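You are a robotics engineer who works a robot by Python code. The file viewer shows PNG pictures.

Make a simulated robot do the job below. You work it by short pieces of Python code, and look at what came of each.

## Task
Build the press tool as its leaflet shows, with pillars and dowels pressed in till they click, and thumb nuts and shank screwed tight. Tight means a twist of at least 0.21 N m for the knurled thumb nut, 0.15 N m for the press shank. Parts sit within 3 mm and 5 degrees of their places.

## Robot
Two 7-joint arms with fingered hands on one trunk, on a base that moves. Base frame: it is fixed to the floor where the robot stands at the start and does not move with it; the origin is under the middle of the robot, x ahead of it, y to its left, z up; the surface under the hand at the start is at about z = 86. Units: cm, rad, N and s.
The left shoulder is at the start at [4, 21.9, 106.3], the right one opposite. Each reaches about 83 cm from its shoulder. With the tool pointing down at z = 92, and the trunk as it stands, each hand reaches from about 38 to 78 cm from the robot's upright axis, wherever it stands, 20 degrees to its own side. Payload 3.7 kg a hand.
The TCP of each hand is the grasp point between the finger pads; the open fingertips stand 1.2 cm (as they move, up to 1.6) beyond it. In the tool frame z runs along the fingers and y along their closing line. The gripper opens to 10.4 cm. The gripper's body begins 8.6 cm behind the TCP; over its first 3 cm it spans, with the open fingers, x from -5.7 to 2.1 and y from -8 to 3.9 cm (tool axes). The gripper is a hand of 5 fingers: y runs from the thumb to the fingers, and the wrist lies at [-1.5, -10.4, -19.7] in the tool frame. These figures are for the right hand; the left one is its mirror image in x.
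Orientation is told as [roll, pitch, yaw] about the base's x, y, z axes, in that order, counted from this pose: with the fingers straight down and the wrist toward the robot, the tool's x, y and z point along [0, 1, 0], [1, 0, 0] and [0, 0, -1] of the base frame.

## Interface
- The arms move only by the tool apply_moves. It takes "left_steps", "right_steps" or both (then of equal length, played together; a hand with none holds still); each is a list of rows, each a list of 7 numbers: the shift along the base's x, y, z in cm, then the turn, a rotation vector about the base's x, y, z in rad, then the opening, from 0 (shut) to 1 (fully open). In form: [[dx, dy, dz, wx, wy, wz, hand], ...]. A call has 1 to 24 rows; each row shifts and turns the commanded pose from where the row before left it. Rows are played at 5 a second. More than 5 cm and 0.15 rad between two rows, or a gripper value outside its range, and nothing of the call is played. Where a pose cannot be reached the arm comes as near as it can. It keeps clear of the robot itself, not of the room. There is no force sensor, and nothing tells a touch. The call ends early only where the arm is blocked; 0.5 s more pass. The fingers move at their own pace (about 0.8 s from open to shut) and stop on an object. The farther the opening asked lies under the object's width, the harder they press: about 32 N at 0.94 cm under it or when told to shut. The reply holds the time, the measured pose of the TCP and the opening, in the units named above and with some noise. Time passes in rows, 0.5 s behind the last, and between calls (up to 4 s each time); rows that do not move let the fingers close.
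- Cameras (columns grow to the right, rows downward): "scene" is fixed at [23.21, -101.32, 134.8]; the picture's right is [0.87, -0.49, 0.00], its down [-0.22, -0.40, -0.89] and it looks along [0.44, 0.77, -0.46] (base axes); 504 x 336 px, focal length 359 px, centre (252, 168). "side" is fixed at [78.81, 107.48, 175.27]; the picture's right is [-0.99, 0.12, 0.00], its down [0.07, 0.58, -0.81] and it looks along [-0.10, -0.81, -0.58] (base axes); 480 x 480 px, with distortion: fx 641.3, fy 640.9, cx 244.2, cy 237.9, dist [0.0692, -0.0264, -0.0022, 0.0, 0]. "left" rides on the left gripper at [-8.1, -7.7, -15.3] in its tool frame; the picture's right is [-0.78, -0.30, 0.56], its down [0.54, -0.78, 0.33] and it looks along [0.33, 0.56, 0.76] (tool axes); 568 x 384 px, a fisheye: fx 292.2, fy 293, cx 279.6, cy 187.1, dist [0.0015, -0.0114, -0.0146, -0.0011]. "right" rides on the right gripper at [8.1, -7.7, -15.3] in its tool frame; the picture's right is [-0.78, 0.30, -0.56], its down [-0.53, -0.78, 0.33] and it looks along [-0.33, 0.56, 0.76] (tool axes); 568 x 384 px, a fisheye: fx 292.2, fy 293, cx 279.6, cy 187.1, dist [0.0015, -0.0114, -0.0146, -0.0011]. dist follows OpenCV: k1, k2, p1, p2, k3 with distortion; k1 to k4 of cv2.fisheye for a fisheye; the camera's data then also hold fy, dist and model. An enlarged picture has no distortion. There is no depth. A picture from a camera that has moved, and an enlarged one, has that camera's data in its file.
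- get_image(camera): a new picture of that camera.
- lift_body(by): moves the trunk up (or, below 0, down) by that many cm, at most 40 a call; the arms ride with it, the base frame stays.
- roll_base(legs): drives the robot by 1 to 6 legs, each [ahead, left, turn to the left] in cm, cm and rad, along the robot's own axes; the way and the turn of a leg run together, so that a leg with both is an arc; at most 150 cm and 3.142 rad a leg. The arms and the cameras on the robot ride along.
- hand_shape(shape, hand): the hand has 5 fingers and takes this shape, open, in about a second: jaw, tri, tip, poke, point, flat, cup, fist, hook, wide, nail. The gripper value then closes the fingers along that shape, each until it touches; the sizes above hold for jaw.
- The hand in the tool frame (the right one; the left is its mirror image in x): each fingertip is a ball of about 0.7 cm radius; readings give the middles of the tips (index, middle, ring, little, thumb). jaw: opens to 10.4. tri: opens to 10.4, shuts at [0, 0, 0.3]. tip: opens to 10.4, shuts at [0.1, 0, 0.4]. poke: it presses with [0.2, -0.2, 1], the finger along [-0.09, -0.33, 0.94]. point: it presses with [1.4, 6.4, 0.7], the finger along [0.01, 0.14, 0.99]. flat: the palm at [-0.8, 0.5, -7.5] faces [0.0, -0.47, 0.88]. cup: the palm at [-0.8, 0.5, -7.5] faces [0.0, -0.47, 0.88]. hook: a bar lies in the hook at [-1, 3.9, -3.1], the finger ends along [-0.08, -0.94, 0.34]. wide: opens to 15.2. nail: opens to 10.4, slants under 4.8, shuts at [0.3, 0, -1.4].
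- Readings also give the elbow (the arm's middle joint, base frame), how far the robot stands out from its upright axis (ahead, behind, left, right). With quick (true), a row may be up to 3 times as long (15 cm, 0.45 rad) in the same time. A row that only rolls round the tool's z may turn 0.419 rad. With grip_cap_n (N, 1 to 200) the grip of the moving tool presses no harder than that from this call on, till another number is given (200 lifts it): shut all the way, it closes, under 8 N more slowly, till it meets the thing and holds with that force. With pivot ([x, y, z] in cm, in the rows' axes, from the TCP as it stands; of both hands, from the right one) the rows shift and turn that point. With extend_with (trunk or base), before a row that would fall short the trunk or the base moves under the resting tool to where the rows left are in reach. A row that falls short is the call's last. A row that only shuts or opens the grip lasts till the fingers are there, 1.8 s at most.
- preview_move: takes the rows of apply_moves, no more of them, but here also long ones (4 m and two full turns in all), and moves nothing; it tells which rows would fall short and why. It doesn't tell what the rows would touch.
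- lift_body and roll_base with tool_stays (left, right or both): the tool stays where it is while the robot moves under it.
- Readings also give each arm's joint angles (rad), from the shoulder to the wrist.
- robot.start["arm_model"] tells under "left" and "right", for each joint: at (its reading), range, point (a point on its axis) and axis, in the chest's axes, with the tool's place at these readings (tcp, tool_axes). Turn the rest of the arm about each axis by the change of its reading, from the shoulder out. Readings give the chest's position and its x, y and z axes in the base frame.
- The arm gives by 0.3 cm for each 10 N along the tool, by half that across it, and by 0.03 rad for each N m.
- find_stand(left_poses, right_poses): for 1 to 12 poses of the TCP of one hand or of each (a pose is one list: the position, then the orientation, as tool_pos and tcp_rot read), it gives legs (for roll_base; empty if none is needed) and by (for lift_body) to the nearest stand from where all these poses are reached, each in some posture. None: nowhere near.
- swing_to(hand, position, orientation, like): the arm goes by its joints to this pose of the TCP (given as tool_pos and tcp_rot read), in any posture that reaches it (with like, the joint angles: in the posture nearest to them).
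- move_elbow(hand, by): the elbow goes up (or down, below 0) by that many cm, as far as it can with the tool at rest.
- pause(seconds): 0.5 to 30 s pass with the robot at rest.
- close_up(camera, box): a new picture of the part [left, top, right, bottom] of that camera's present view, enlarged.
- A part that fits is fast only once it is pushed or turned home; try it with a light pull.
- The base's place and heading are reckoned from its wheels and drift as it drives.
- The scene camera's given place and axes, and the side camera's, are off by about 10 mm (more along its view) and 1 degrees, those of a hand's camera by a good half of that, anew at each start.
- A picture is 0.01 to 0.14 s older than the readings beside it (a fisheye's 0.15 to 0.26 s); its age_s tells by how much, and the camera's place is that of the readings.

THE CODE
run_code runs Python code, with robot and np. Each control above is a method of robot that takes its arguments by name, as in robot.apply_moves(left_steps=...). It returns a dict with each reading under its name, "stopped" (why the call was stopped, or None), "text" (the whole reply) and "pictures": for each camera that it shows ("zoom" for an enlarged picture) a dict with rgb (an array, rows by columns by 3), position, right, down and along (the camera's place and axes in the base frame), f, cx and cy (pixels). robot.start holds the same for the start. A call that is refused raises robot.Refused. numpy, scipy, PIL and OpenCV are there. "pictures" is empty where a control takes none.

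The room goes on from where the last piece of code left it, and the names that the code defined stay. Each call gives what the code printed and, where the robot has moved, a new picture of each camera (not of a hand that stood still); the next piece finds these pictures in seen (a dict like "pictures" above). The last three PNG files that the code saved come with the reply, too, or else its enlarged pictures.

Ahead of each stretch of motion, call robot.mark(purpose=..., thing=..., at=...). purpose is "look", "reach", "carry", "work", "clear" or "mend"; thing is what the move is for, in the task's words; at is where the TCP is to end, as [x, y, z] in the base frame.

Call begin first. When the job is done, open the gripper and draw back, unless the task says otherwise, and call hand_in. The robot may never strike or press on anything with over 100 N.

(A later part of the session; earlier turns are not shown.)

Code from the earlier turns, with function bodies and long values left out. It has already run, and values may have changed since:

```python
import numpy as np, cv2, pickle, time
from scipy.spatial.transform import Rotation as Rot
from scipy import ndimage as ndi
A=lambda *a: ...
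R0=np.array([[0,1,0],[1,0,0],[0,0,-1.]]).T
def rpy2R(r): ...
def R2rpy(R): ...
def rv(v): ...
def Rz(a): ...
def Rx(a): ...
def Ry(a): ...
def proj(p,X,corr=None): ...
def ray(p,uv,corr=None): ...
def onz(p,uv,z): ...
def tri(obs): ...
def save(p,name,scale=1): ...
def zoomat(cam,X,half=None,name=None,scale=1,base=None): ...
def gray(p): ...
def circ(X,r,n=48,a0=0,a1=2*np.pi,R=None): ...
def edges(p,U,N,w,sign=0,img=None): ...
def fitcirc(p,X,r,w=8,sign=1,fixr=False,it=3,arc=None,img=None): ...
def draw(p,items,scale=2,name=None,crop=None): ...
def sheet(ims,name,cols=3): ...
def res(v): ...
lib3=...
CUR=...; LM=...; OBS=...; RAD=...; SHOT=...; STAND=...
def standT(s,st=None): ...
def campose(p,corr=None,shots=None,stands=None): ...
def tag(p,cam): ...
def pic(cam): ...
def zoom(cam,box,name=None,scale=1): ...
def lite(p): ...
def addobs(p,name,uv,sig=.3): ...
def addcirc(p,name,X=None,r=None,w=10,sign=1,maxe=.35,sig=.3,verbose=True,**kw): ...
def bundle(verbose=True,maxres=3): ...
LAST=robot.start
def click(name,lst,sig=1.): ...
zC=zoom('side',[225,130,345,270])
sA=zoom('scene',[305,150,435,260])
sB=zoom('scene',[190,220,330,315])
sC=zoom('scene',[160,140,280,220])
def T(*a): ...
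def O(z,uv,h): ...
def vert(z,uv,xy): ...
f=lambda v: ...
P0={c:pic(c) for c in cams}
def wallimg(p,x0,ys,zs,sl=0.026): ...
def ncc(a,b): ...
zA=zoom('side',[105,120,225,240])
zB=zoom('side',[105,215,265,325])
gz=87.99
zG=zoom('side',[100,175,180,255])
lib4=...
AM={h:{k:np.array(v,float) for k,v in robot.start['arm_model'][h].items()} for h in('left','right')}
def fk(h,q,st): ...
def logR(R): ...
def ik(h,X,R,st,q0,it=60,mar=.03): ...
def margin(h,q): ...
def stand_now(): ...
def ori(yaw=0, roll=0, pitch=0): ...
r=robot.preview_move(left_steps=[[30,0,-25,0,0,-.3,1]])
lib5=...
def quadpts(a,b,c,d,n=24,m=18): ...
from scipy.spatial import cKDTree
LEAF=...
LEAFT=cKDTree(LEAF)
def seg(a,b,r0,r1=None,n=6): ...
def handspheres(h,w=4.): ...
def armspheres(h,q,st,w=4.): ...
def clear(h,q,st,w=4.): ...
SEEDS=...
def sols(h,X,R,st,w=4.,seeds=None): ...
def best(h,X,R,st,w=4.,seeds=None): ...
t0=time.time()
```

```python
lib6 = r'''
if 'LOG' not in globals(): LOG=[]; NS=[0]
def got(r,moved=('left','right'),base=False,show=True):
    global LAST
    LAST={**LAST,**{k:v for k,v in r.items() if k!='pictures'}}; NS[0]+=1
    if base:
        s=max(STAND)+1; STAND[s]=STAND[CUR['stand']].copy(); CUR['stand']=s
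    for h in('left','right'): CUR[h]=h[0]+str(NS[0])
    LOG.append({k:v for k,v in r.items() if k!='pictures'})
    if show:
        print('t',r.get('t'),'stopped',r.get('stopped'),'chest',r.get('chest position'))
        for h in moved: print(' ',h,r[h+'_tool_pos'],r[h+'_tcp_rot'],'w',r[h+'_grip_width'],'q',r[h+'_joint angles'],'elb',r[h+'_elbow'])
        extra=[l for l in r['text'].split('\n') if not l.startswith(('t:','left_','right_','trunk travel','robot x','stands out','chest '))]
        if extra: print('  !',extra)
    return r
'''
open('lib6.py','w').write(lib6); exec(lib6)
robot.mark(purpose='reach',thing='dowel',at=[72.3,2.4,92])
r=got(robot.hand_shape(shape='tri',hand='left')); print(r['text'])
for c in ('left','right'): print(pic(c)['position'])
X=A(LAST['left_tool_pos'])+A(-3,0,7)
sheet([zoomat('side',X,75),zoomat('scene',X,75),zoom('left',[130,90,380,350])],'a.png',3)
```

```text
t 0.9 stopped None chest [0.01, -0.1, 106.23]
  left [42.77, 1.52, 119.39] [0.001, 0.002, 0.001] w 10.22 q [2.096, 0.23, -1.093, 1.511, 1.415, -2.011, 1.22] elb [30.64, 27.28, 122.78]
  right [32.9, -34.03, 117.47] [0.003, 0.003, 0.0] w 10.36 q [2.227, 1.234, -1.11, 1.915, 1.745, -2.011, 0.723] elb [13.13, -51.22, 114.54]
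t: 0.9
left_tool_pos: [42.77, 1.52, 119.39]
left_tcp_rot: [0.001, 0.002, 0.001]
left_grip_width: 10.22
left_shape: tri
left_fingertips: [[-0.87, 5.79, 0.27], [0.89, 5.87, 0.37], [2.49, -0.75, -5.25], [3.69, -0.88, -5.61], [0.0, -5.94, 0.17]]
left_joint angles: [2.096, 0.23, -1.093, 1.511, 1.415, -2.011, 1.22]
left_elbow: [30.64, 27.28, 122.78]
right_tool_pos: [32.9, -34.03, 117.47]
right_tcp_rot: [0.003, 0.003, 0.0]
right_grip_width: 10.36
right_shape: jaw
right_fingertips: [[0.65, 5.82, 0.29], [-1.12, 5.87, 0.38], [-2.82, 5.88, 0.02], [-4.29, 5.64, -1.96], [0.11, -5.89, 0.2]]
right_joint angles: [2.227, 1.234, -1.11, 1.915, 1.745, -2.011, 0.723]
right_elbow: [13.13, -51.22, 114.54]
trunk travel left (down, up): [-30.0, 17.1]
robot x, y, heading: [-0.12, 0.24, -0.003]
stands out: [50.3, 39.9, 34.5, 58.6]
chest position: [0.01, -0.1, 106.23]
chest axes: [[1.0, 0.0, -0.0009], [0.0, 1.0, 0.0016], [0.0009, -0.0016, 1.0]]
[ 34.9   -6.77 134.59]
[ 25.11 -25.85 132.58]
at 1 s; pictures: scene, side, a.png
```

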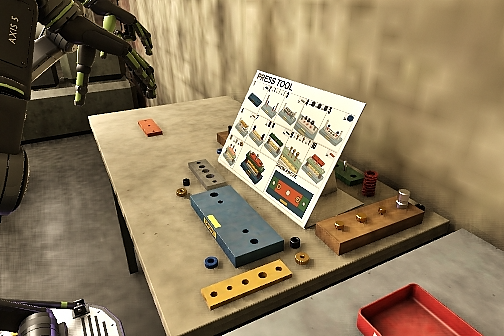

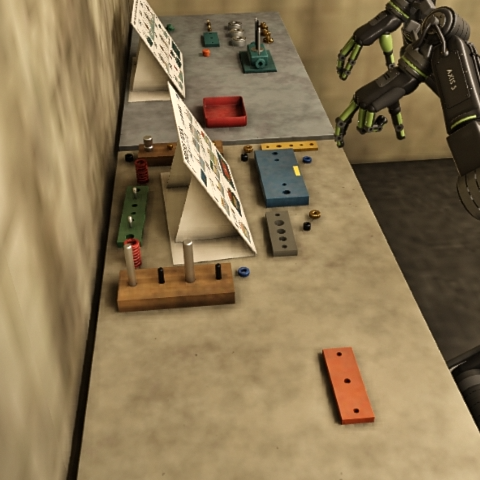

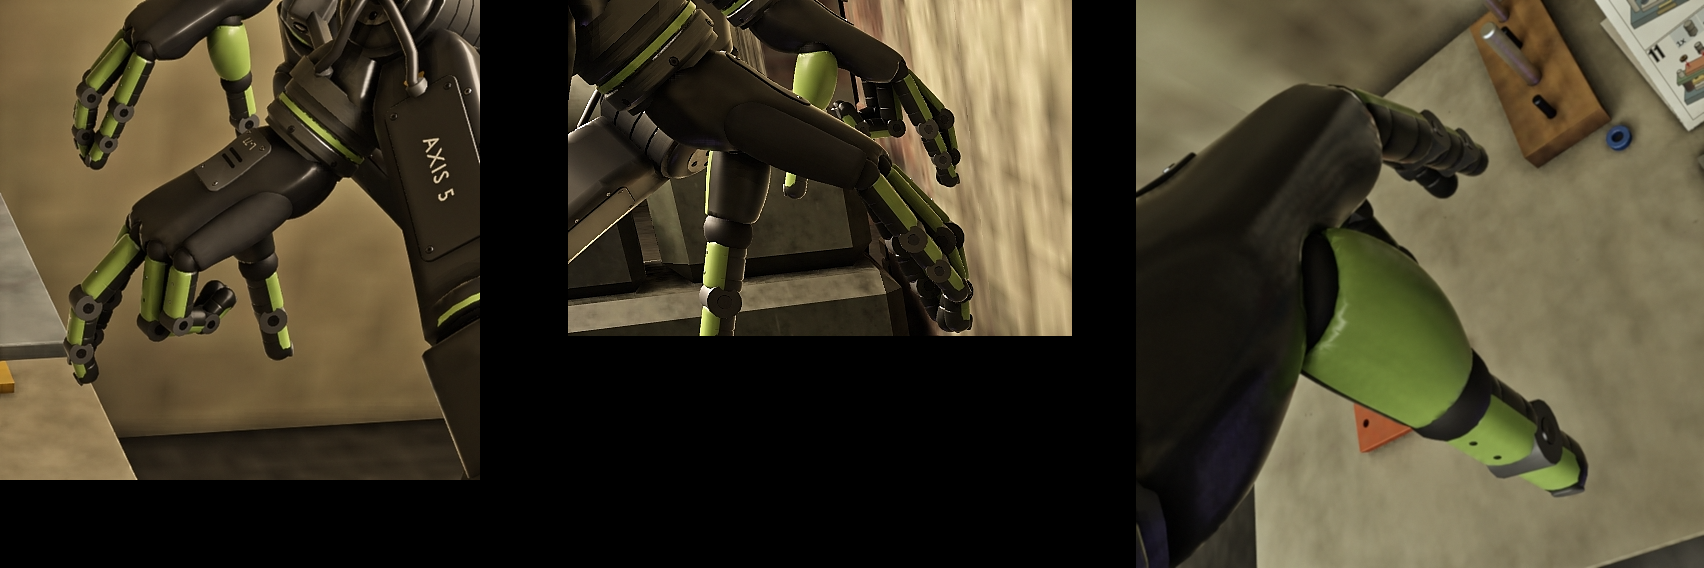

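```python
def tab(st,items):
    print(st[:3],round(np.degrees(st[3])))
    for h,nm,X,ys in items:
        print('  ',h,nm,' '.join('%d:%.1f'%(y,best(h,X,ori(y),st,w=2.5,seeds=SEEDS[:5])[0]) for y in ys))
items=[('left','d1',(72.3,2.4,92.2),[-128,-115]),('left','d2',(84.2,2.1,92.2),[-128,-115]),('left','d2up',(84.2,2.1,106),[-128,-115]),('left','thin',(90.2,2,97),[-90,-60,-30]),
('left','PR',(51.6,-50.6,98),[-90,-60,-45,-20]),('left','PL',(52,-30,100),[-90,-60,-45,-20]),('left','DL',(52,-33.7,92),[-90,-60,-45,-20,0]),('left','DR',(51.7,-46.7,92),[-90,-60,-45,-20,0]),
('left','die',(56,-15.2,87.4),[-2]),('right','die',(56,-15.2,87.4),[-2]),('right','dieP',(51.8,-40.2,90),[-2]),('right','DL',(52,-33.7,92),[-30,0,30])]
for st in [A(18,-2,122,-np.pi/4),A(21,-2,122,-np.pi/4),A(18,2,122,-np.pi/3),A(21,-6,122,-.6)]: tab(st,items)
```

```text
[ 18.  -2. 122.] -45
   left d1 -128:4.7 -115:5.5
   left d2 -128:4.8 -115:6.7
   left d2up -128:2.2 -115:3.9
   left thin -90:7.7 -60:9.5 -30:3.9
   left PR -90:4.7 -60:3.9 -45:3.2 -20:1.4
   left PL -90:4.6 -60:3.9 -45:4.1 -20:1.7
   left DL -90:6.5 -60:5.8 -45:5.5 -20:3.0 0:1.5
   left DR -90:5.9 -60:5.1 -45:4.3 -20:2.8 0:1.3
   left die -2:1.2
   right die -2:4.0
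   right dieP -2:8.2
   right DL -30:6.4 0:6.9 30:8.7
[ 21.  -2. 122.] -45
   left d1 -128:4.7 -115:5.5
   left d2 -128:5.8 -115:7.2
   left d2up -128:2.9 -115:4.6
   left thin -90:8.1 -60:9.5 -30:3.9
   left PR -90:4.4 -60:3.6 -45:2.8 -20:1.0
   left PL -90:4.0 -60:3.5 -45:3.6 -20:1.2
   left DL -90:5.8 -60:5.4 -45:4.9 -20:2.6 0:1.1
   left DR -90:5.6 -60:4.7 -45:3.9 -20:2.3 0:0.8
   left die -2:0.5
   right die -2:4.0
   right dieP -2:7.1
   right DL -30:5.3 0:5.8 30:7.5
[ 18.   2. 122.] -60
   left d1 -128:4.7 -115:5.5
   left d2 -128:5.2 -115:4.3
   left d2up -128:3.7 -115:5.1
   left thin -90:5.6 -60:7.7 -30:3.9
   left PR -90:7.4 -60:6.6 -45:5.8 -20:4.1
   left PL -90:3.7 -60:3.1 -45:3.4 -20:1.0
   left DL -90:5.5 -60:5.1 -45:4.9 -20:2.5 0:1.0
   left DR -90:7.4 -60:7.6 -45:6.6 -20:4.4 0:3.1
   left die -2:0.8
   right die -2:2.3
   right dieP -2:6.1
   right DL -30:5.3 0:5.9 30:5.3
[ 21.  -6. 122.] -34
   left d1 -128:4.7 -115:5.5
   left d2 -128:4.5 -115:6.2
   left d2up -128:2.1 -115:3.7
   left thin -90:7.4 -60:9.5 -30:3.9
   left PR -90:3.1 -60:2.3 -45:1.6 -20:-9.0
   left PL -90:4.2 -60:3.5 -45:3.7 -20:1.6
   left DL -90:6.1 -60:5.5 -45:5.3 -20:2.9 0:1.3
   left DR -90:4.3 -60:3.5 -45:2.7 -20:1.2 0:-9.0
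   left die -2:0.9
   right die -2:4.1
   right dieP -2:4.7
   right DL -30:3.5 0:3.7 30:5.1
at 1 s; pictures: none, as the robot has not moved
```

```python
lib7 = r'''
def tcp(h,shot=True):
    X=A(LAST[h+'_tool_pos']); R=rpy2R(LAST[h+'_tcp_rot']); d=SHOT.get(CUR[h]) if shot else None
    if d is not None: X=X+d[3:]; R=rv(d[:3])@R
    Rs,ts=standT(CUR['stand']); return Rs@X+ts,Rs@R
def wstand():
    s=stand_now(); Rs,ts=standT(CUR['stand']); return A(*(Rs@s[:3]+ts),s[3]+STAND[CUR['stand']][2])
def leg_to(x,y,hd):
    s=wstand(); th=hd-s[3]; d=Rz(-s[3])[:2,:2]@(A(x,y)-s[:2])
    if abs(th)>1e-4: d=np.linalg.solve(np.array([[np.sin(th),-(1-np.cos(th))],[1-np.cos(th),np.sin(th)]])/th,d)
    return [float(d[0]),float(d[1]),float(th)]
GRIP=globals().get('GRIP',{'left':1.,'right':1.})
def plan(h,wps,v=4.,w=.13,rnd=3.,n=None,start=None,vend=.35):
    # wps: (X, R or None, grip or None[, speed in cm a row]); returns poses for each row
    X0,R0_=start or tcp(h); W=[(X0,R0_,GRIP[h],v)]
    for p in wps: W.append((W[-1][0] if p[0] is None else A(p[0]),W[-1][1] if p[1] is None else p[1],W[-1][2] if p[2] is None else p[2],p[3] if len(p)>3 else v))
    Xs=[W[0][0]];Qs=[np.zeros(3)];Gs=[W[0][2]];Vs=[W[1][3]]; ds=.05
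    for a,b in zip(W[:-1],W[1:]):
        dr=logR(b[1]@a[1].T); Ln=max(np.linalg.norm(b[0]-a[0]),np.linalg.norm(dr)/w*b[3],1e-3); m=max(int(Ln/ds),1)
        for t in np.arange(1,m+1)/m:
            Xs.append(a[0]+t*(b[0]-a[0])); Qs.append(rv(dr*t)@a[1]); Gs.append(a[2]+t*(b[2]-a[2])); Vs.append(b[3])
    Qs[0]=W[0][1]; Xs=np.array(Xs); Qs=np.array(Qs); Gs=np.array(Gs); Vs=np.array(Vs); N=len(Xs); s=np.arange(N)*ds
    if rnd>0 and N>10:
        k=min(int(rnd/ds),N-1)
        def sm(Y):
            Z=np.concatenate([2*Y[0]-Y[k:0:-1],Y,2*Y[-1]-Y[-2:-k-2:-1]]); return ndi.uniform_filter1d(Z,k//2*2+1,axis=0)[k:k+N]
        Xs=sm(Xs); Qs=sm(Qs)
    acc=1.6; Vs=np.minimum(Vs,np.sqrt(.6**2+2*acc*s)); Vs[-1]=min(Vs[-1],vend)
    for i in range(N-2,-1,-1): Vs[i]=min(Vs[i],np.sqrt(Vs[i+1]**2+2*acc*ds))
    for i in range(1,N): Vs[i]=min(Vs[i],np.sqrt(Vs[i-1]**2+2*acc*ds))
    T=np.r_[0,np.cumsum(ds/((Vs[1:]+Vs[:-1])/2))]; n=n or max(int(np.ceil(T[-1])),1); out=[(X0,R0_,GRIP[h])]
    for t in np.arange(1,n+1)/n*T[-1]:
        u=np.interp(t,T,np.arange(N)); i=min(int(u),N-2); f=u-i; U,_,Vt=np.linalg.svd(Qs[i]*(1-f)+Qs[i+1]*f)
        out.append((Xs[i]*(1-f)+Xs[i+1]*f,U@Vt,float(Gs[i]*(1-f)+Gs[i+1]*f)))
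    out[-1]=(W[-1][0],W[-1][1],W[-1][2]); return out
def rows(ps):
    Rs,_=standT(CUR['stand'])
    return [[*map(float,Rs.T@(b[0]-a[0])),*map(float,Rs.T@logR(b[1]@a[1].T)),float(np.clip(b[2],0,1))] for a,b in zip(ps[:-1],ps[1:])]
def check(h,ps,st=None,q=None,show=True):
    st=wstand() if st is None else st; q=A(LAST[h+'_joint angles']) if q is None else q; worst={}; 
    for i,(X,R,g) in enumerate(ps):
        q,e=ik(h,X,R,st,q,mar=0); c=clear(h,q,st,g*10.3); c['-err']=-e; c['jm']=margin(h,q).min()
        for k,v in c.items():
            if k not in worst or v<worst[k][0]: worst[k]=(round(float(v),2),i)
    if show: print(h,len(ps)-1,'rows',worst,'q',q,'elb',fk(h,q,st)[2][3])
    return q
def prev(**hs):
    R={h:rows(p) for h,p in hs.items()}; n=max(map(len,R.values()))
    if n>24:
        k=-(-n//24); R={h:rows(p[::k]+([p[-1]] if (len(p)-1)%k else [])) for h,p in hs.items()}
    t=robot.preview_move(**{h+'_steps':r for h,r in R.items()})['text']; t=[l for l in t.split('\n') if 'fingertips' not in l]; print('preview:',t); return t[0].startswith('every')
def play(show=True,**kw):
    hs={h:kw.pop(h) for h in('left','right') if h in kw}; R={h:(rows(p) if isinstance(p[0],tuple) else p) for h,p in hs.items()}; n=max(map(len,R.values()))
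    for h in R: R[h]=R[h]+[[0,0,0,0,0,0,R[h][-1][6]]]*(n-len(R[h]))
    k=-(-n//24); m=-(-n//k)
    for i in range(0,n,m):
        r=robot.apply_moves(**{h+'_steps':R[h][i:i+m] for h in R},**kw); got(r,moved=list(R),show=show)
        for h in R: GRIP[h]=R[h][i:i+m][-1][6]
        if r['stopped']: print('STOPPED',r['stopped']); break
    return r
def op(w): return float(np.clip(w/10.3,0,1))
def views(X,cams=('left','scene','side'),name='a.png',items=None,scale=1,half=None):
    Z={c:zoomat(c,X,half) for c in cams}; Z={c:z for c,z in Z.items() if z}
    sheet([draw(z,items or [],scale) for z in Z.values()],name,3); return Z
'''
open('lib7.py','w').write(lib7); exec(lib7)
robot.mark(purpose='reach',thing='dowel',at=[72.3,2.4,92.2])
r=got(robot.lift_body(by=16))
lg=leg_to(19,-1,np.radians(-48)); print(lg)
for c in ('left','right'):
    for grp in [['hPL','hDL'],['hDR','hPR'],['dDR','dB3','dB2','dB1','dDL']]:
        z=zoomat(c,np.mean([LM[k] for k in grp],0))
        if z:
            for k in grp: addcirc(z,k)
r=got(robot.roll_base(legs=[lg]),base=True); print(LAST['robot x, y, heading'],wstand())
```

```text
t 3.4 stopped None chest [0.26, -0.19, 122.4]
  left [42.51, 1.43, 135.19] [0.001, 0.004, 0.001] w 10.22 q [2.093, 0.232, -1.091, 1.522, 1.415, -2.012, 1.227] elb [30.53, 27.46, 138.7]
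  right [32.75, -33.99, 133.22] [0.003, 0.004, 0.0] w 10.36 q [2.229, 1.237, -1.114, 1.922, 1.749, -2.009, 0.724] elb [12.98, -50.99, 130.43]
[17.97021540122459, 7.087730519881977, -0.8377580409572782]
left hPL [ 52.355 -30.062  89.165] d [ 0.342 -0.232  0.   ] r 1.026 e 0.13 
left hDL [ 52.276 -33.935  89.165] d [ 0.342 -0.25   0.   ] r 0.629 e 0.16 
left hDR [ 52.016 -47.031  89.165] d [ 0.356 -0.288  0.   ] r 0.625 e 0.17 
left hPR [ 51.944 -50.897  89.165] d [ 0.363 -0.3    0.   ] r 0.826 e 0.13 
left dDR [ 56.056 -21.909  87.987] d [ 0.372 -0.189  0.   ] r 0.631 e 0.04 
left dB3 [ 56.206 -18.438  87.987] d [ 0.371 -0.179  0.   ] r 1.213 e 0.05 
left dB2 [ 56.358 -14.868  87.987] d [ 0.367 -0.167  0.   ] r 1.064 e 0.05 
left dB1 [ 56.489 -11.793  87.987] d [ 0.363 -0.158  0.   ] r 0.914 e 0.04 
left dDL [56.615 -8.817 87.987] d [ 0.36  -0.149  0.   ] r 0.627 e 0.04 
right hPL [ 51.871 -29.807  89.165] d [-0.143  0.022  0.   ] r 1.031 e 0.08 
right hDL [ 51.795 -33.665  89.165] d [-0.139  0.019  0.   ] r 0.637 e 0.1 
right hDR [ 51.54  -46.716  89.165] d [-0.119  0.027  0.   ] r 0.635 e 0.12 
right hPR [ 51.466 -50.566  89.165] d [-0.115  0.031  0.   ] r 0.832 e 0.13 
right dDR [ 55.53  -21.657  87.987] d [-0.154  0.063  0.   ] r 0.63 e 0.03 
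right dB3 [ 55.677 -18.2    87.987] d [-0.158  0.06   0.   ] r 1.211 e 0.06 
right dB2 [ 55.828 -14.64   87.987] d [-0.163  0.061  0.   ] r 1.063 e 0.06 
right dB1 [ 55.957 -11.575  87.987] d [-0.169  0.06   0.   ] r 0.916 e 0.06 
right dDL [56.082 -8.609 87.987] d [-0.173  0.059  0.   ] r 0.633 e 0.06 
t 6.1 stopped None chest [18.59, -0.99, 122.38]
  left [48.52, -30.91, 135.41] [0.003, -0.001, -0.822] w 10.22 q [2.096, 0.232, -1.089, 1.52, 1.415, -2.014, 1.225] elb [59.83, -4.67, 138.71]
  right [15.89, -47.79, 133.45] [0.002, -0.001, -0.821] w 10.36 q [2.232, 1.237, -1.112, 1.922, 1.749, -2.011, 0.724] elb [-10.06, -45.21, 130.48]
[18.42, -0.72, -0.821] [ 18.59   -0.99  122.38   -0.822]
at 6 s; pictures: scene, right, left, side, 142_zoom.png, 144_zoom.png, 146_zoom.png
```

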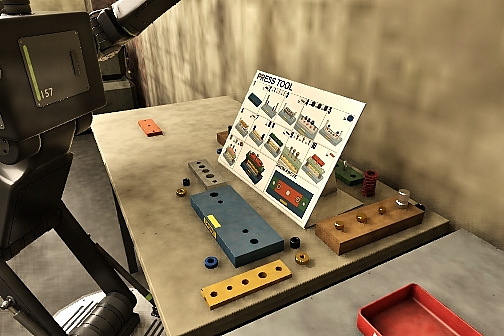

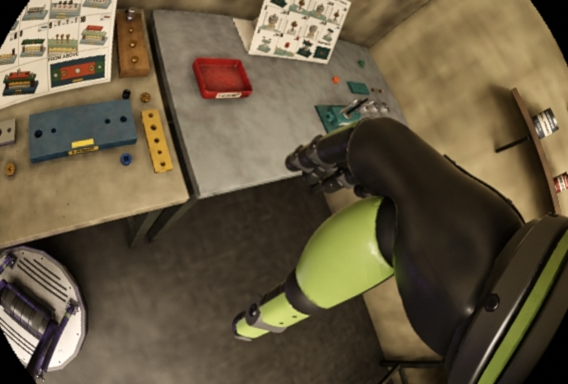

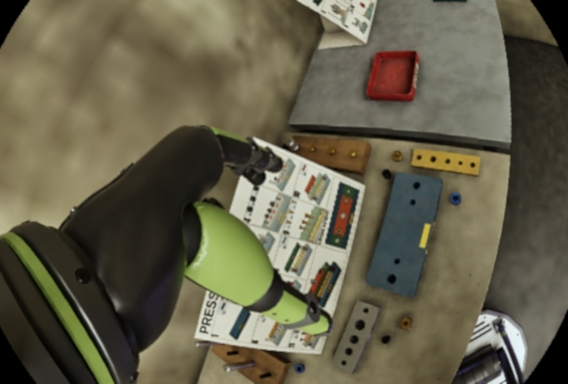

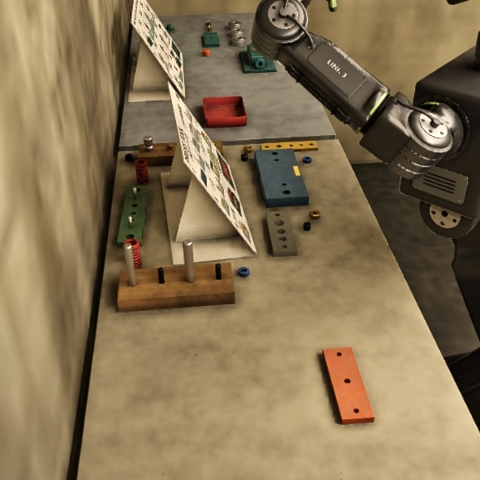

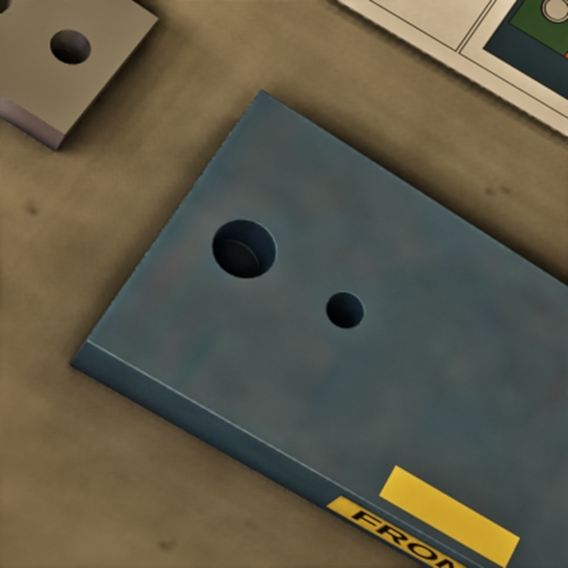

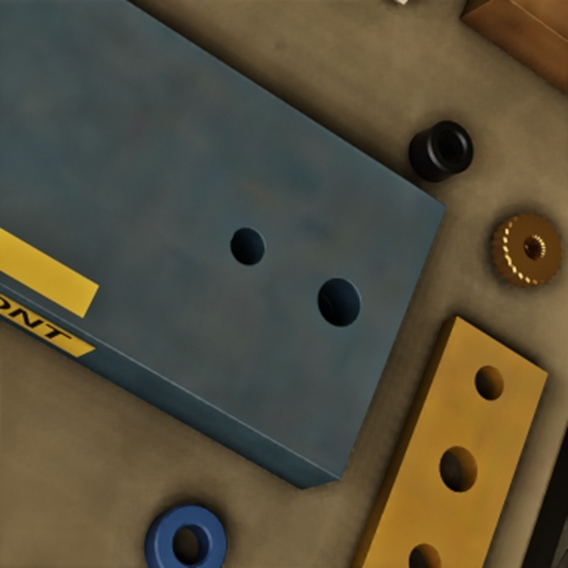

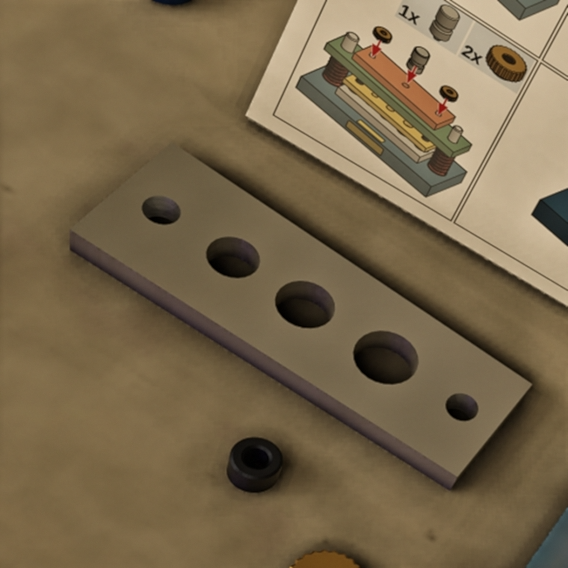

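```python
lib8 = r'''
def coarse(z,Xs,rs,rng=45,sign=1):
    g=ndi.gaussian_filter(gray(z),1.5); gy,gx=np.gradient(g); nn=np.sqrt(gx**2+gy**2+1.); gx=gx/nn; gy=gy/nn; U=[];N=[]
    for X,r in zip(Xs,rs):
        u=proj(z,circ(X,r,24)); T=proj(z,circ(X,r,24,.01,2*np.pi+.01))-u; n=np.stack([T[:,1],-T[:,0]],1); n/=np.linalg.norm(n,axis=1,keepdims=True); n*=np.sign(((u-proj(z,X))*n).sum(1))[:,None]; U.append(u);N.append(n)
    U=np.vstack(U);N=np.vstack(N); d=np.arange(-rng,rng+1,1); DX,DY=np.meshgrid(d,d); S=0; H,W=g.shape
    for u,n in zip(U,N):
        ix=np.round(u[0]-.5+DX).astype(int); iy=np.round(u[1]-.5+DY).astype(int); ok=(ix>=0)&(ix<W)&(iy>=0)&(iy<H); ix=np.clip(ix,0,W-1); iy=np.clip(iy,0,H-1)
        v=(gx[iy,ix]*n[0]+gy[iy,ix]*n[1])*ok; S=S+(np.abs(v) if sign==0 else v*sign)
    k=np.unravel_index(np.argmax(S),S.shape); return A(DX[k],DY[k]),S[k]/len(U)
def look(cam,groups,rng=40,verbose=False,name=None,minsc=.35):
    ims=[]; base=pic(cam)
    for grp in groups:
        Xs=[LM[k] for k in grp]; U=proj(base,A(Xs)); half=max(40,np.abs(U-U.mean(0)).max()+16)
        z=zoomat(cam,np.mean(Xs,0),half if half>40 else None,base=base)
        if z is None: print(cam,grp,'out of view'); continue
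        d,sc=coarse(z,Xs,[RAD[k] for k in grp],rng); it=[]; txt=[]
        if sc>minsc:
            for k in grp:
                o=addcirc(z,k,onz(z,proj(z,LM[k])+d,LM[k][2]),RAD[k],w=5,verbose=verbose)
                if o and o[2]: it.append(('loop',circ(o[0],o[1]))); txt.append('%s(%.2f,%.2f)'%(k,*(o[0]-LM[k])[:2]))
        print(cam,'score %.2f'%sc,' '.join(txt)); ims.append(draw(z,it,1))
    if name and ims: sheet(ims,name)
    return ims
def blank(): save(np.zeros((8,8,3)),'z.png')
GB1=['hPL','hDL'];GB2=['hDR','hPR'];GD=['dDR','dB3','dB2','dB1','dDL'];GY=['yDR','yB3','yB2','yB1','yDL']
'''
open('lib8.py','w').write(lib8); exec(lib8)
ims=look('left',[GB1,GB2,GD,GY])+look('right',[GB1,GB2,GY]); sheet(ims,'a.png',4)
sd=bundle()
for k in LM: print(k,LM[k],sd[k])
print(SHOT)
```

```text
left score 0.99 hPL(0.17,-0.23) hDL(0.20,-0.26)
left score 0.99 hDR(0.33,-0.34) hPR(0.36,-0.36)
left score 0.99 dDR(0.11,-0.16) dB3(0.08,-0.14) dB2(0.05,-0.13) dB1(0.03,-0.11) dDL(-0.00,-0.10)
left score 0.99 yDR(0.43,-0.42) yB3(0.41,-0.44) yB2(0.38,-0.46) yB1(0.37,-0.48) yDL(0.35,-0.50)
right score 0.99 hPL(0.16,0.06) hDL(0.19,0.04)
right score 0.99 hDR(0.30,-0.04) hPR(0.33,-0.07)
right score 0.99 yDR(0.41,-0.09) yB3(0.39,-0.12) yB2(0.37,-0.15) yB1(0.35,-0.17) yDL(0.33,-0.20)
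scene [  7.077 -12.18    7.541] [ 0.42   0.281 -0.247] sd [0.923 3.355 1.954] [0.426 0.314 0.373]
side [-2.834 -1.9   11.895] [-0.544  0.192 -1.021] sd [0.621 3.068 2.47 ] [0.544 0.326 0.465]
left [-0.196 -5.743 -0.96 ] [-0.568  0.313 -0.254] sd [2.544 1.857 3.007] [0.283 0.266 0.323]
right [ 2.833 -4.124  5.309] [0.264 0.474 0.324] sd [2.534 1.786 2.999] [0.279 0.276 0.326]
stand 1 [-0.012 -0.261 -0.008] [0.245 0.248 0.001]
median res 0.30185624540412825 n 108
hPL [ 52.108 -29.998  88.841] [0.293 0.282 0.318]
hDL [ 52.029 -33.899  88.84 ] [0.297 0.283 0.318]
hDR [ 51.762 -47.105  88.841] [0.314 0.289 0.318]
hPR [ 51.685 -51.003  88.841] [0.321 0.292 0.318]
dDR [ 55.817 -21.791  87.638] [0.288 0.284 0.319]
dB3 [ 55.968 -18.294  87.639] [0.287 0.284 0.319]
dB2 [ 56.122 -14.697  87.638] [0.286 0.284 0.319]
dB1 [ 56.255 -11.599  87.638] [0.286 0.285 0.319]
dDL [56.384 -8.602 87.638] [0.286 0.286 0.319]
yDR [ 52.729 -58.53   87.075] [0.335 0.298 0.32 ]
yB3 [ 49.229 -58.439  87.075] [0.334 0.295 0.32 ]
yB2 [ 45.629 -58.345  87.075] [0.334 0.294 0.32 ]
yB1 [ 42.529 -58.264  87.075] [0.334 0.292 0.32 ]
yDL [ 39.531 -58.186  87.075] [0.334 0.292 0.32 ]
leafTL [ 77.835  -7.186 112.546] [0.298 0.317 0.309]
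leafTR [ 79.905 -49.144 112.575] [0.33  0.329 0.31 ]
wA1 [69.522 -2.241 89.164] [0.295 0.305 0.32 ]
wA2 [69.757  7.697 89.164] [0.301 0.31  0.32 ]
rR [52.162 25.969 87.381] [0.317 0.305 0.318]
rC [52.328 32.569 87.381] [0.329 0.312 0.318]
rL [52.491 39.167 87.38 ] [0.342 0.32  0.318]
{'l0': array([ 0.   , -0.003,  0.   ,  0.035, -0.052,  0.039]), 'r0': array([ 0.001,  0.001,  0.001, -0.022, -0.03 , -0.009]), 'l2': array([ 0.001,  0.002, -0.   , -0.027,  0.066,  0.031]), 'l3': array([ 0.   ,  0.001, -0.   , -0.014, -0.   , -0.067]), 'r2': array([ 0.   , -0.002, -0.001,  0.011,  0.016,  0.053]), 'r3': array([ 0.   ,  0.002, -0.   ,  0.014,  0.   , -0.045])}
at 6 s; pictures: none, as the robot has not moved
```

```python
lib3=lib3.replace("        for g in GG:\n            p=g[0]; r=gres","""        for n1,n2,dist in DIST:
            if n1 in ni and n2 in ni:
                idx=[o3+3*ni[n1]+a for a in range(3)]+[o3+3*ni[n2]+a for a in range(3)]; d=v[idx[:3]]-v[idx[3:]]; l=np.linalg.norm(d); J=np.r_[d,-d]/l/.01
                H[np.ix_(idx,idx)]+=np.outer(J,J); b[idx]+=J*(l-dist)/.01
        for g in GG:
            p=g[0]; r=gres""").replace("SSH=A(.0015,.0015,.0015,.04,.04,.04)","SSH=A(.002,.002,.002,.05,.05,.05)")
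open('lib3.py','w').write(lib3); exec(lib3); DIST=[('hPL','hPR',21.0)]
sd=bundle(verbose=False); print(LM['hPL'],LM['hPR'])
zb=LM['wA1'][2]; PIN={}
for k,b,t in [('thin',(165,566),(134,336)),('dow2',(339,552),(331,472)),('thick',(510,541),(492,312)),('dow1',(680,528),(677,448))]:
    X=O(zB,b,zb); PIN[k]=vert(zB,t,X); print(k,X,PIN[k])
D=PIN['dow1']
ps=plan('left',[((64,-4,124),ori(-90),op(6)),((D[0],D[1],108),ori(-128),op(3.2)),((D[0],D[1],100),None,None)],rnd=8)
check('left',ps); prev(left=ps)
```

```text
[ 52.148 -30.005  88.782] [ 51.724 -51.001  88.782]
thin [90.724  2.202 89.114] [90.64   2.193 99.107]
dow2 [84.663  2.271 89.114] [84.632  2.27  92.696]
thick [78.669  2.493 89.114] [78.676  2.493 99.102]
dow1 [72.666  2.6   89.114] [72.647  2.601 92.705]
left 18 rows {'leaf': (3.15, 17), 'wall': (13.6, 16), 'chest': (7.9, 0), 'armz': (114.73, 18), '-err': (-0.02, 18), 'jm': (0.0, 0)} q [ 0.931  1.633 -1.052  1.734  2.229 -1.306 -1.422] elb [ 61.511  32.225 123.283]
preview: ['every row is in reach']
at 6 s; pictures: scene, side
```

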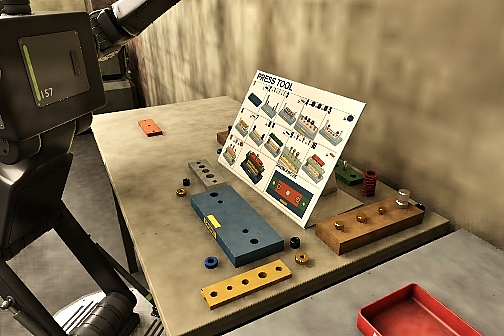

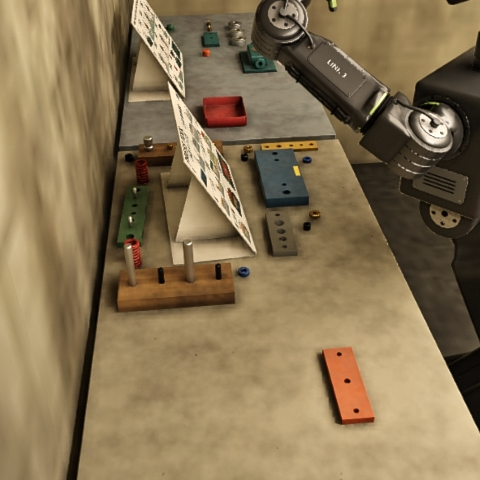

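```python
ps=plan('left',[((64,-4,124),ori(-90),op(6)),((D[0],D[1],108),ori(-128),op(3.2)),((D[0],D[1],101),None,None)],rnd=8)
play(left=ps); print(tcp('left')[0],LAST['left_fingertips'])
Z=views(A(D[0],D[1],97),half=55)
```

```text
t 10.9 stopped None chest [18.82, -0.68, 122.2]
  left [72.74, 3.19, 101.07] [-0.002, 0.0, -2.22] w 3.28 q [1.358, 1.627, -1.414, 1.724, 2.208, -1.365, -1.384] elb [60.94, 32.8, 122.63]
  ! ["left joints allow a turn about the tool's z of: [2.094, -3.665]"]
[ 73.036   2.813 101.07 ] [[-0.89, 2.41, 0.4], [0.95, 2.26, 0.39], [2.49, -0.69, -5.53], [3.69, -0.8, -6.15], [0.03, -2.43, 0.29]]
at 11 s; pictures: scene, left, side, a.png
```

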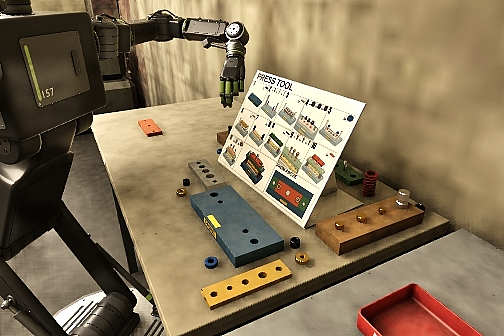

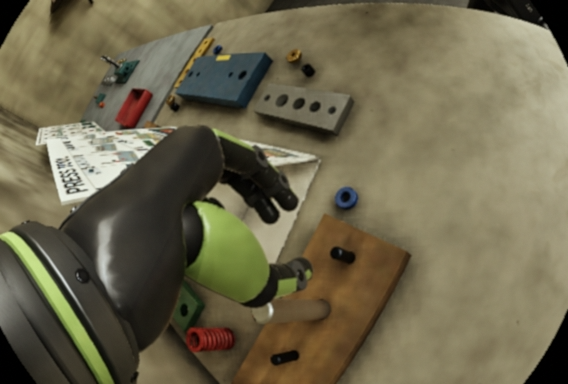

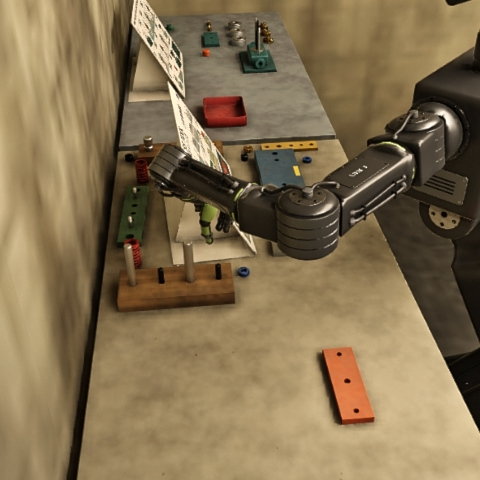

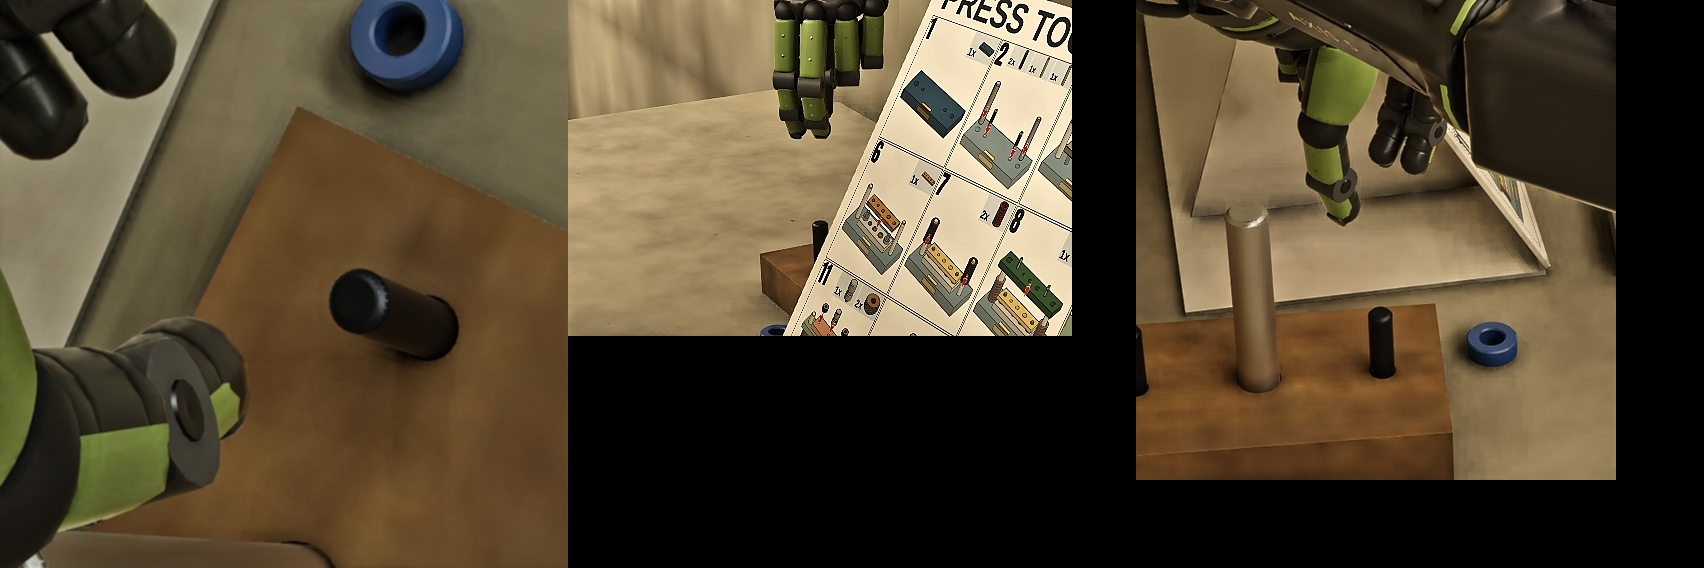

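```python
ims=look('left',[GB1,GD])
def corner(z,X,Xa,Xb,w=8,ln=1.5):
    ls=[]
    for Y in (Xa,Xb):
        d=(Y-X)/np.linalg.norm(Y-X); U=proj(z,X+np.linspace(.25,ln,25)[:,None]*d); t=U[-1]-U[0]; t/=np.linalg.norm(t); N=np.tile([t[1],-t[0]],(25,1))
        E,st=edges(z,U,N,w,img=z['rgb'].astype(np.float32)); vx,vy,x0,y0=cv2.fitLine(E.astype(np.float32),cv2.DIST_HUBER,0,.01,.01).ravel(); ls.append(np.cross([x0,y0,1],[x0+vx,y0+vy,1]))
    c=np.cross(*ls); return c[:2]/c[2]
for k,o in [('wA1','wA2'),('wA2','wA1')]:
    z=zoomat('left',LM[k]); uv=corner(z,LM[k],LM[o],LM[k]+A(10,-.25,0),w=25); print(k,uv,proj(z,LM[k])); addobs(z,k,uv,.7); ims.append(draw(z,[('x',uv)],1))
sd=bundle(); print(SHOT[CUR['left']],tcp('left')[0])
def tipitems(h,n=(0,1,4)):
    X,R=tcp(h); return [X+R@A(LAST[h+'_fingertips'][i]) for i in n]
def ball(z,X,r):
    t=campose(z)[1]; d=(X-t)/np.linalg.norm(X-t); a=np.cross(d,[0,0,1.]); a/=np.linalg.norm(a); return circ(X,r,32,R=np.array([a,np.cross(d,a),d]).T)
Xt=tcp('left')[0]; ims=[]
for c in ('left','scene','side'):
    z=zoomat(c,Xt,50 if c=='left' else None); im=draw(z,[('loop',ball(z,X,.7)) for X in tipitems('left')],1 if c=='left' else 2.5)
    if c!='left':
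        u=proj(z,Xt)*2.5; im=im.crop([int(u[0]-284),int(u[1]-284),int(u[0]+284),int(u[1]+284)])
    ims.append(im)
sheet(ims,'a.png')
```

```text
left score 0.99 hPL(0.06,-0.37) hDL(0.06,-0.36)
left score 0.94 dDR(0.05,-0.38) dB3(0.05,-0.39) dB2(0.05,-0.39) dB1(0.05,-0.39) dDL(0.06,-0.38)
wA1 [248.802 271.593] [272.531 277.813]
wA2 [268.011 272.674] [253.793 259.171]
 res 55 side None wA2 [1.877 9.707]
 res 56 left l0 wA2 [-12.588   6.861]
 res 57 right r0 wA2 [-13.74  -11.594]
scene [  7.2   -11.37    8.066] [ 0.513  0.396 -0.346] sd [0.892 2.909 1.785] [0.416 0.282 0.201]
side [-3.485 -1.397 12.84 ] [-0.735 -0.01  -0.843] sd [0.592 2.711 2.172] [0.318 0.264 0.233]
left [ 1.412 -6.712 -0.657] [-0.323  0.231 -0.239] sd [2.185 1.67  2.711] [0.184 0.174 0.241]
right [ 3.487 -3.223  6.604] [0.351 0.611 0.484] sd [2.459 1.8   2.691] [0.219 0.159 0.281]
stand 1 [ 0.162 -0.262 -0.008] [0.196 0.118 0.002]
median res 0.32820779797406463 n 117
[-0.    -0.     0.     0.     0.005 -0.059] [ 73.17    2.789 101.011]
at 11 s; pictures: a.png
```

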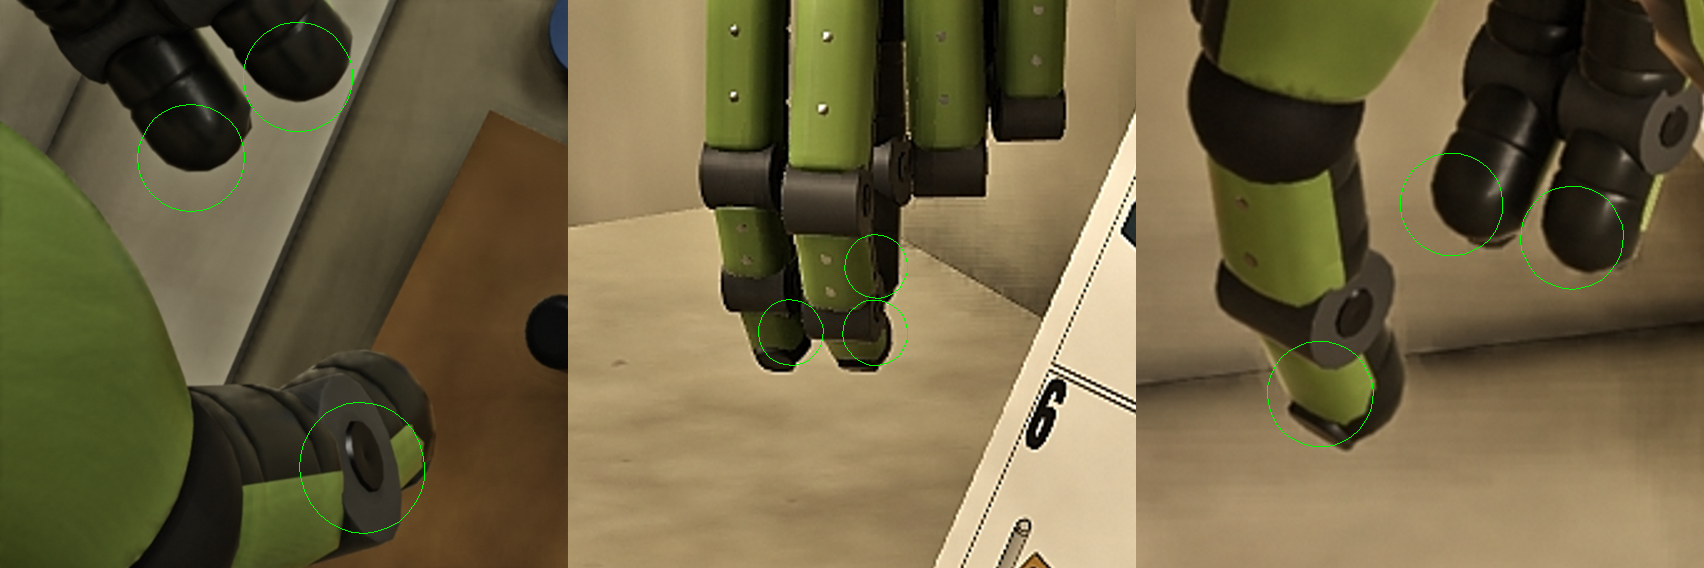

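```python
OBS[:]=[o for o in OBS if not(o[1]=='wA2' and o[0].get('shot')==CUR['left'])]
ZF={c:zoomat(c,Xt,50 if c=='left' else None) for c in ('left','scene','side')}
def cr(c,uv): return (np.floor(proj(ZF[c],Xt)*2.5-284)+A(uv))/2.5
fo={'index':[(ZF['left'],A(298,48)),(ZF['side'],cr('side',(456,224))),(ZF['scene'],cr('scene',(213,340)))],
'middle':[(ZF['left'],A(192,118)),(ZF['side'],cr('side',(342,197))),(ZF['scene'],cr('scene',(292,340)))],
'thumb':[(ZF['left'],A(372,410)),(ZF['side'],cr('side',(219,372)))]}
sd=bundle(); X,R=tcp('left')
for k,i in [('index',0),('middle',1),('thumb',4)]:
    Y,e=tri(fo[k]); print(k,Y,e,(Y-X)@R,LAST['left_fingertips'][i])
xf,Rf,_,_=fk('left',LAST['left_joint angles'],stand_now()); Rr=rpy2R(LAST['left_tcp_rot'])
print('fk-read in tool',(xf-A(LAST['left_tool_pos']))@Rr,logR(Rf@Rr.T))
for p in [P0['left'],pic('left')]: 
    Rr=rpy2R(robot.start['left_tcp_rot'] if p is P0['left'] else LAST['left_tcp_rot']); print((p['position']-p['tcp'])@Rr, p['along']@Rr,p['right']@Rr)
print({k:np.round(v,3).tolist() for k,v in SHOT.items()})
```

```text
scene [  7.441 -11.296   7.948] [ 0.483  0.477 -0.398] sd [0.89  2.908 1.784] [0.417 0.282 0.201]
side [-3.096 -1.338 12.817] [-0.683  0.017 -0.69 ] sd [0.587 2.71  2.17 ] [0.317 0.263 0.232]
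left [ 0.714 -5.693 -0.294] [-0.303  0.183 -0.277] sd [2.179 1.671 2.712] [0.184 0.174 0.241]
right [ 2.154 -3.744  6.152] [0.42  0.619 0.478] sd [2.449 1.795 2.691] [0.219 0.157 0.281]
stand 1 [ 0.192 -0.321 -0.008] [0.196 0.118 0.002]
median res 0.27171151090825446 n 116
index [ 70.605   1.104 100.566] [0.02, 0.037, 0.034] [-1.048  2.871  0.499] [-0.89, 2.41, 0.4]
middle [ 72.047   0.114 100.575] [0.063, 0.066, 0.053] [0.698 2.774 0.486] [0.95, 2.26, 0.39]
thumb [ 74.08    4.548 100.926] [0.049, 0.049] [-0.4   -1.978  0.135] [0.03, -2.43, 0.29]
fk-read in tool [-0.068 -0.302 -0.031] [-0.001  0.001  0.001]
[ -8.277  -7.929 -15.166] [0.335 0.555 0.762] [-0.775 -0.297  0.557]
[ -8.183  -7.334 -15.334] [0.332 0.557 0.761] [-0.776 -0.297  0.556]
{'l0': [0.0, -0.003, 0.0, 0.033, -0.051, 0.048], 'r0': [0.002, 0.001, 0.001, -0.022, -0.043, -0.007], 'l2': [0.001, 0.002, -0.0, -0.024, 0.075, 0.035], 'l3': [0.001, 0.001, -0.0, -0.017, -0.008, -0.071], 'r2': [0.0, -0.002, -0.001, 0.01, 0.02, 0.056], 'r3': [0.0, 0.002, -0.0, 0.016, 0.002, -0.051], 'l4': [-0.0, 0.0, 0.0, 0.001, 0.006, -0.009]}
at 11 s; pictures: 182_zoom.png, 184_zoom.png, 186_zoom.png
```

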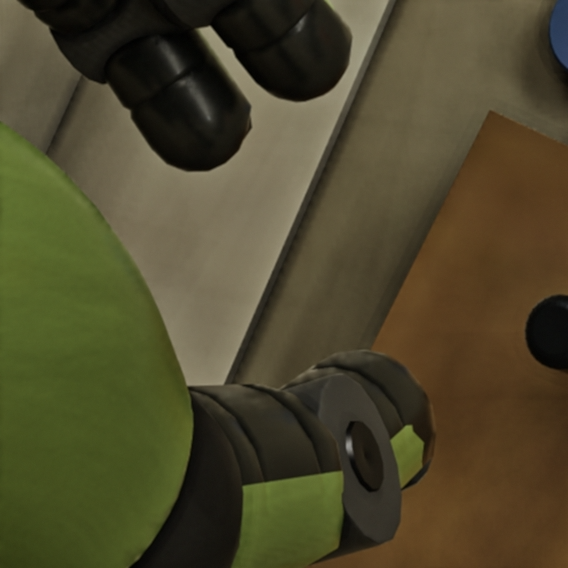

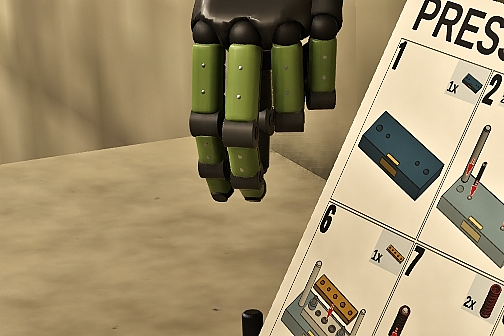

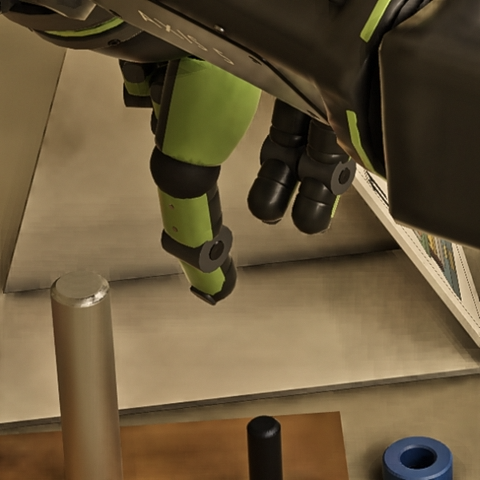

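```python
MT={'left':A(-8.1,-7.7,-15.3),'right':A(8.1,-7.7,-15.3)}; MR={}
def camR(p):
    u,_,vt=np.linalg.svd(np.array([p['right'],p['down'],p['along']],float).T); return u@vt
Sx=np.diag([-1.,1,1])
Ms=[rpy2R(robot.start['left_tcp_rot']).T@camR(P0['left']),rpy2R(LAST['left_tcp_rot']).T@camR(pic('left')),Sx@rpy2R(robot.start['right_tcp_rot']).T@camR(P0['right'])@Sx,Sx@rpy2R(LAST['right_tcp_rot']).T@camR(pic('right'))@Sx]
u,_,vt=np.linalg.svd(sum(Ms)); MR['left']=u@vt; MR['right']=Sx@MR['left']@Sx; print(MR['left'].T,[logR(m@MR['left'].T)*1000 for m in Ms])
lib9=r'''
def toolpose(p,C=None):
    h=p['cam']; R=camR(p)@MR[h].T; X=A(p['position'])-R@MT[h]; d=((C[1] if C else SHOT)).get(p['shot'])
    if d is not None: R_=rv(d[:3]); X=p['tcp']+R_@(X-p['tcp'])+d[3:]; R=R_@R
    Rs,ts=standT(p['stand'],C[2] if C else None); return Rs@X+ts,Rs@R
HP=globals().get('HP',{})
def tcp(h):
    if CUR[h] not in HP: HP[CUR[h]]=lite(pic(h))
    return toolpose(HP[CUR[h]])
'''
open('lib9.py','w').write(lib9); exec(lib9)
lib3=lib3.replace("        for g in GG:\n            p=g[0]; r=gres","""        for n1,p,loc,sg in TIE:
            if n1 not in ni: continue
            k=o1+6*shots.index(p['shot']); idx=[o3+3*ni[n1]+a for a in range(3)]+list(range(k,k+6))
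            if p['stand']: k=o2+3*sts.index(p['stand']); idx+=range(k,k+3)
            def tf(w):
                X,R=toolpose(p,unpack(w)); return (w[idx[:3]]-X-R@loc)/sg
            r=tf(v); J=[]
            for k in idx:
                w=v.copy(); w[k]+=1e-5; J.append((tf(w)-r)/1e-5)
            J=np.array(J).T; H[np.ix_(idx,idx)]+=J.T@J; b[idx]+=J.T@r
        for g in GG:
            p=g[0]; r=gres""")
open('lib3.py','w').write(lib3); exec(lib3); TIE=[]
for k,i in [('index',0),('middle',1)]:
    click('tipL_'+k,fo[k],2.5); TIE.append(('tipL_'+k,lite(ZF['left']),A(LAST['left_fingertips'][i]),.07))
sd=bundle(); X,R=tcp('left'); print(X,R2rpy(R),LM['hPL'],[ (LM[t[0]]-X)@R-t[2] for t in TIE])
print({k:np.round(v,3).tolist() for k,v in SHOT.items()})
zb=LM['wA1'][2]
for k,b,t in [('thin',(165,566),(134,336)),('dow2',(339,552),(331,472)),('thick',(510,541),(492,312)),('dow1',(680,528),(677,448))]:
    X=O(zB,b,zb); PIN[k]=vert(zB,t,X); print(k,X,PIN[k])
def cylitems(z,Xb,Xt,r,col=(0,255,0)):
    Xb,Xt=A(Xb),A(Xt); a=(Xt-Xb)/np.linalg.norm(Xt-Xb); t=campose(z)[1]; n=np.cross(a,Xb-t); n/=np.linalg.norm(n); Rm=np.array([n,np.cross(a,n),a]).T
    return [('loop',circ(Xb,r,R=Rm),col),('loop',circ(Xt,r,R=Rm),col),('line',A([Xb+r*n,Xt+r*n]),col),('line',A([Xb-r*n,Xt-r*n]),col)]
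ims=[]
for k,r in [('dow1',.6),('thick',1.),('dow2',.6)]:
    P=PIN[k]; z=zoomat('left',A(P[0],P[1],(P[2]+zb)/2)); ims.append(draw(z,cylitems(z,A(P[0],P[1],zb),P,r),1))
sheet(ims,'a.png')
```

```text
[[-0.776 -0.296  0.557]
 [ 0.535 -0.777  0.332]
 [ 0.335  0.556  0.761]] [array([1.983, 0.825, 0.432]), array([-0.552, -1.634,  1.572]), array([-2.63 ,  1.009, -0.202]), array([ 1.199, -0.2  , -1.802])]
tipL_index [ 70.605   1.104 100.566] [0.02, 0.037, 0.034]
tipL_middle [ 72.047   0.114 100.575] [0.063, 0.066, 0.053]
scene [ 7.365 -9.774  8.711] [ 0.226  0.392 -0.482] sd [0.879 2.355 1.557] [0.301 0.121 0.143]
side [-3.086 -0.067 13.923] [-0.782 -0.06  -0.761] sd [0.573 2.22  1.856] [0.287 0.123 0.161]
left [ 2.06  -5.321  0.916] [-0.384  0.275 -0.377] sd [1.62  1.58  2.293] [0.059 0.07  0.095]
right [ 1.303 -3.101  7.56 ] [0.363 0.625 0.308] sd [2.205 1.654 2.198] [0.116 0.116 0.122]
stand 1 [ 0.047 -0.35  -0.007] [0.114 0.103 0.002]
median res 0.28541470617025133 n 122
[ 72.693   2.485 101.079] [-0.004 -0.001 -2.229] [ 51.999 -30.23   88.888] [array([ 0.016, -0.033,  0.011]), array([-0.035,  0.059, -0.007])]
{'l0': [0.0, -0.003, 0.001, 0.036, -0.051, 0.049], 'r0': [0.002, 0.001, 0.001, -0.023, -0.045, -0.006], 'l2': [0.001, 0.002, -0.0, -0.024, 0.076, 0.035], 'l3': [0.001, 0.001, -0.001, -0.011, -0.013, -0.066], 'r2': [-0.0, -0.002, -0.001, 0.009, 0.02, 0.058], 'r3': [0.0, 0.002, -0.001, 0.019, 0.003, -0.053], 'l4': [0.0, 0.001, -0.0, -0.008, 0.01, -0.016]}
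thin [90.652  1.867 89.241] [90.564  1.858 99.232]
dow2 [84.592  1.956 89.241] [84.559  1.955 92.822]
thick [78.601  2.197 89.241] [78.603  2.197 99.226]
dow1 [72.6    2.324 89.241] [72.579  2.325 92.832]
at 11 s; pictures: a.png
```

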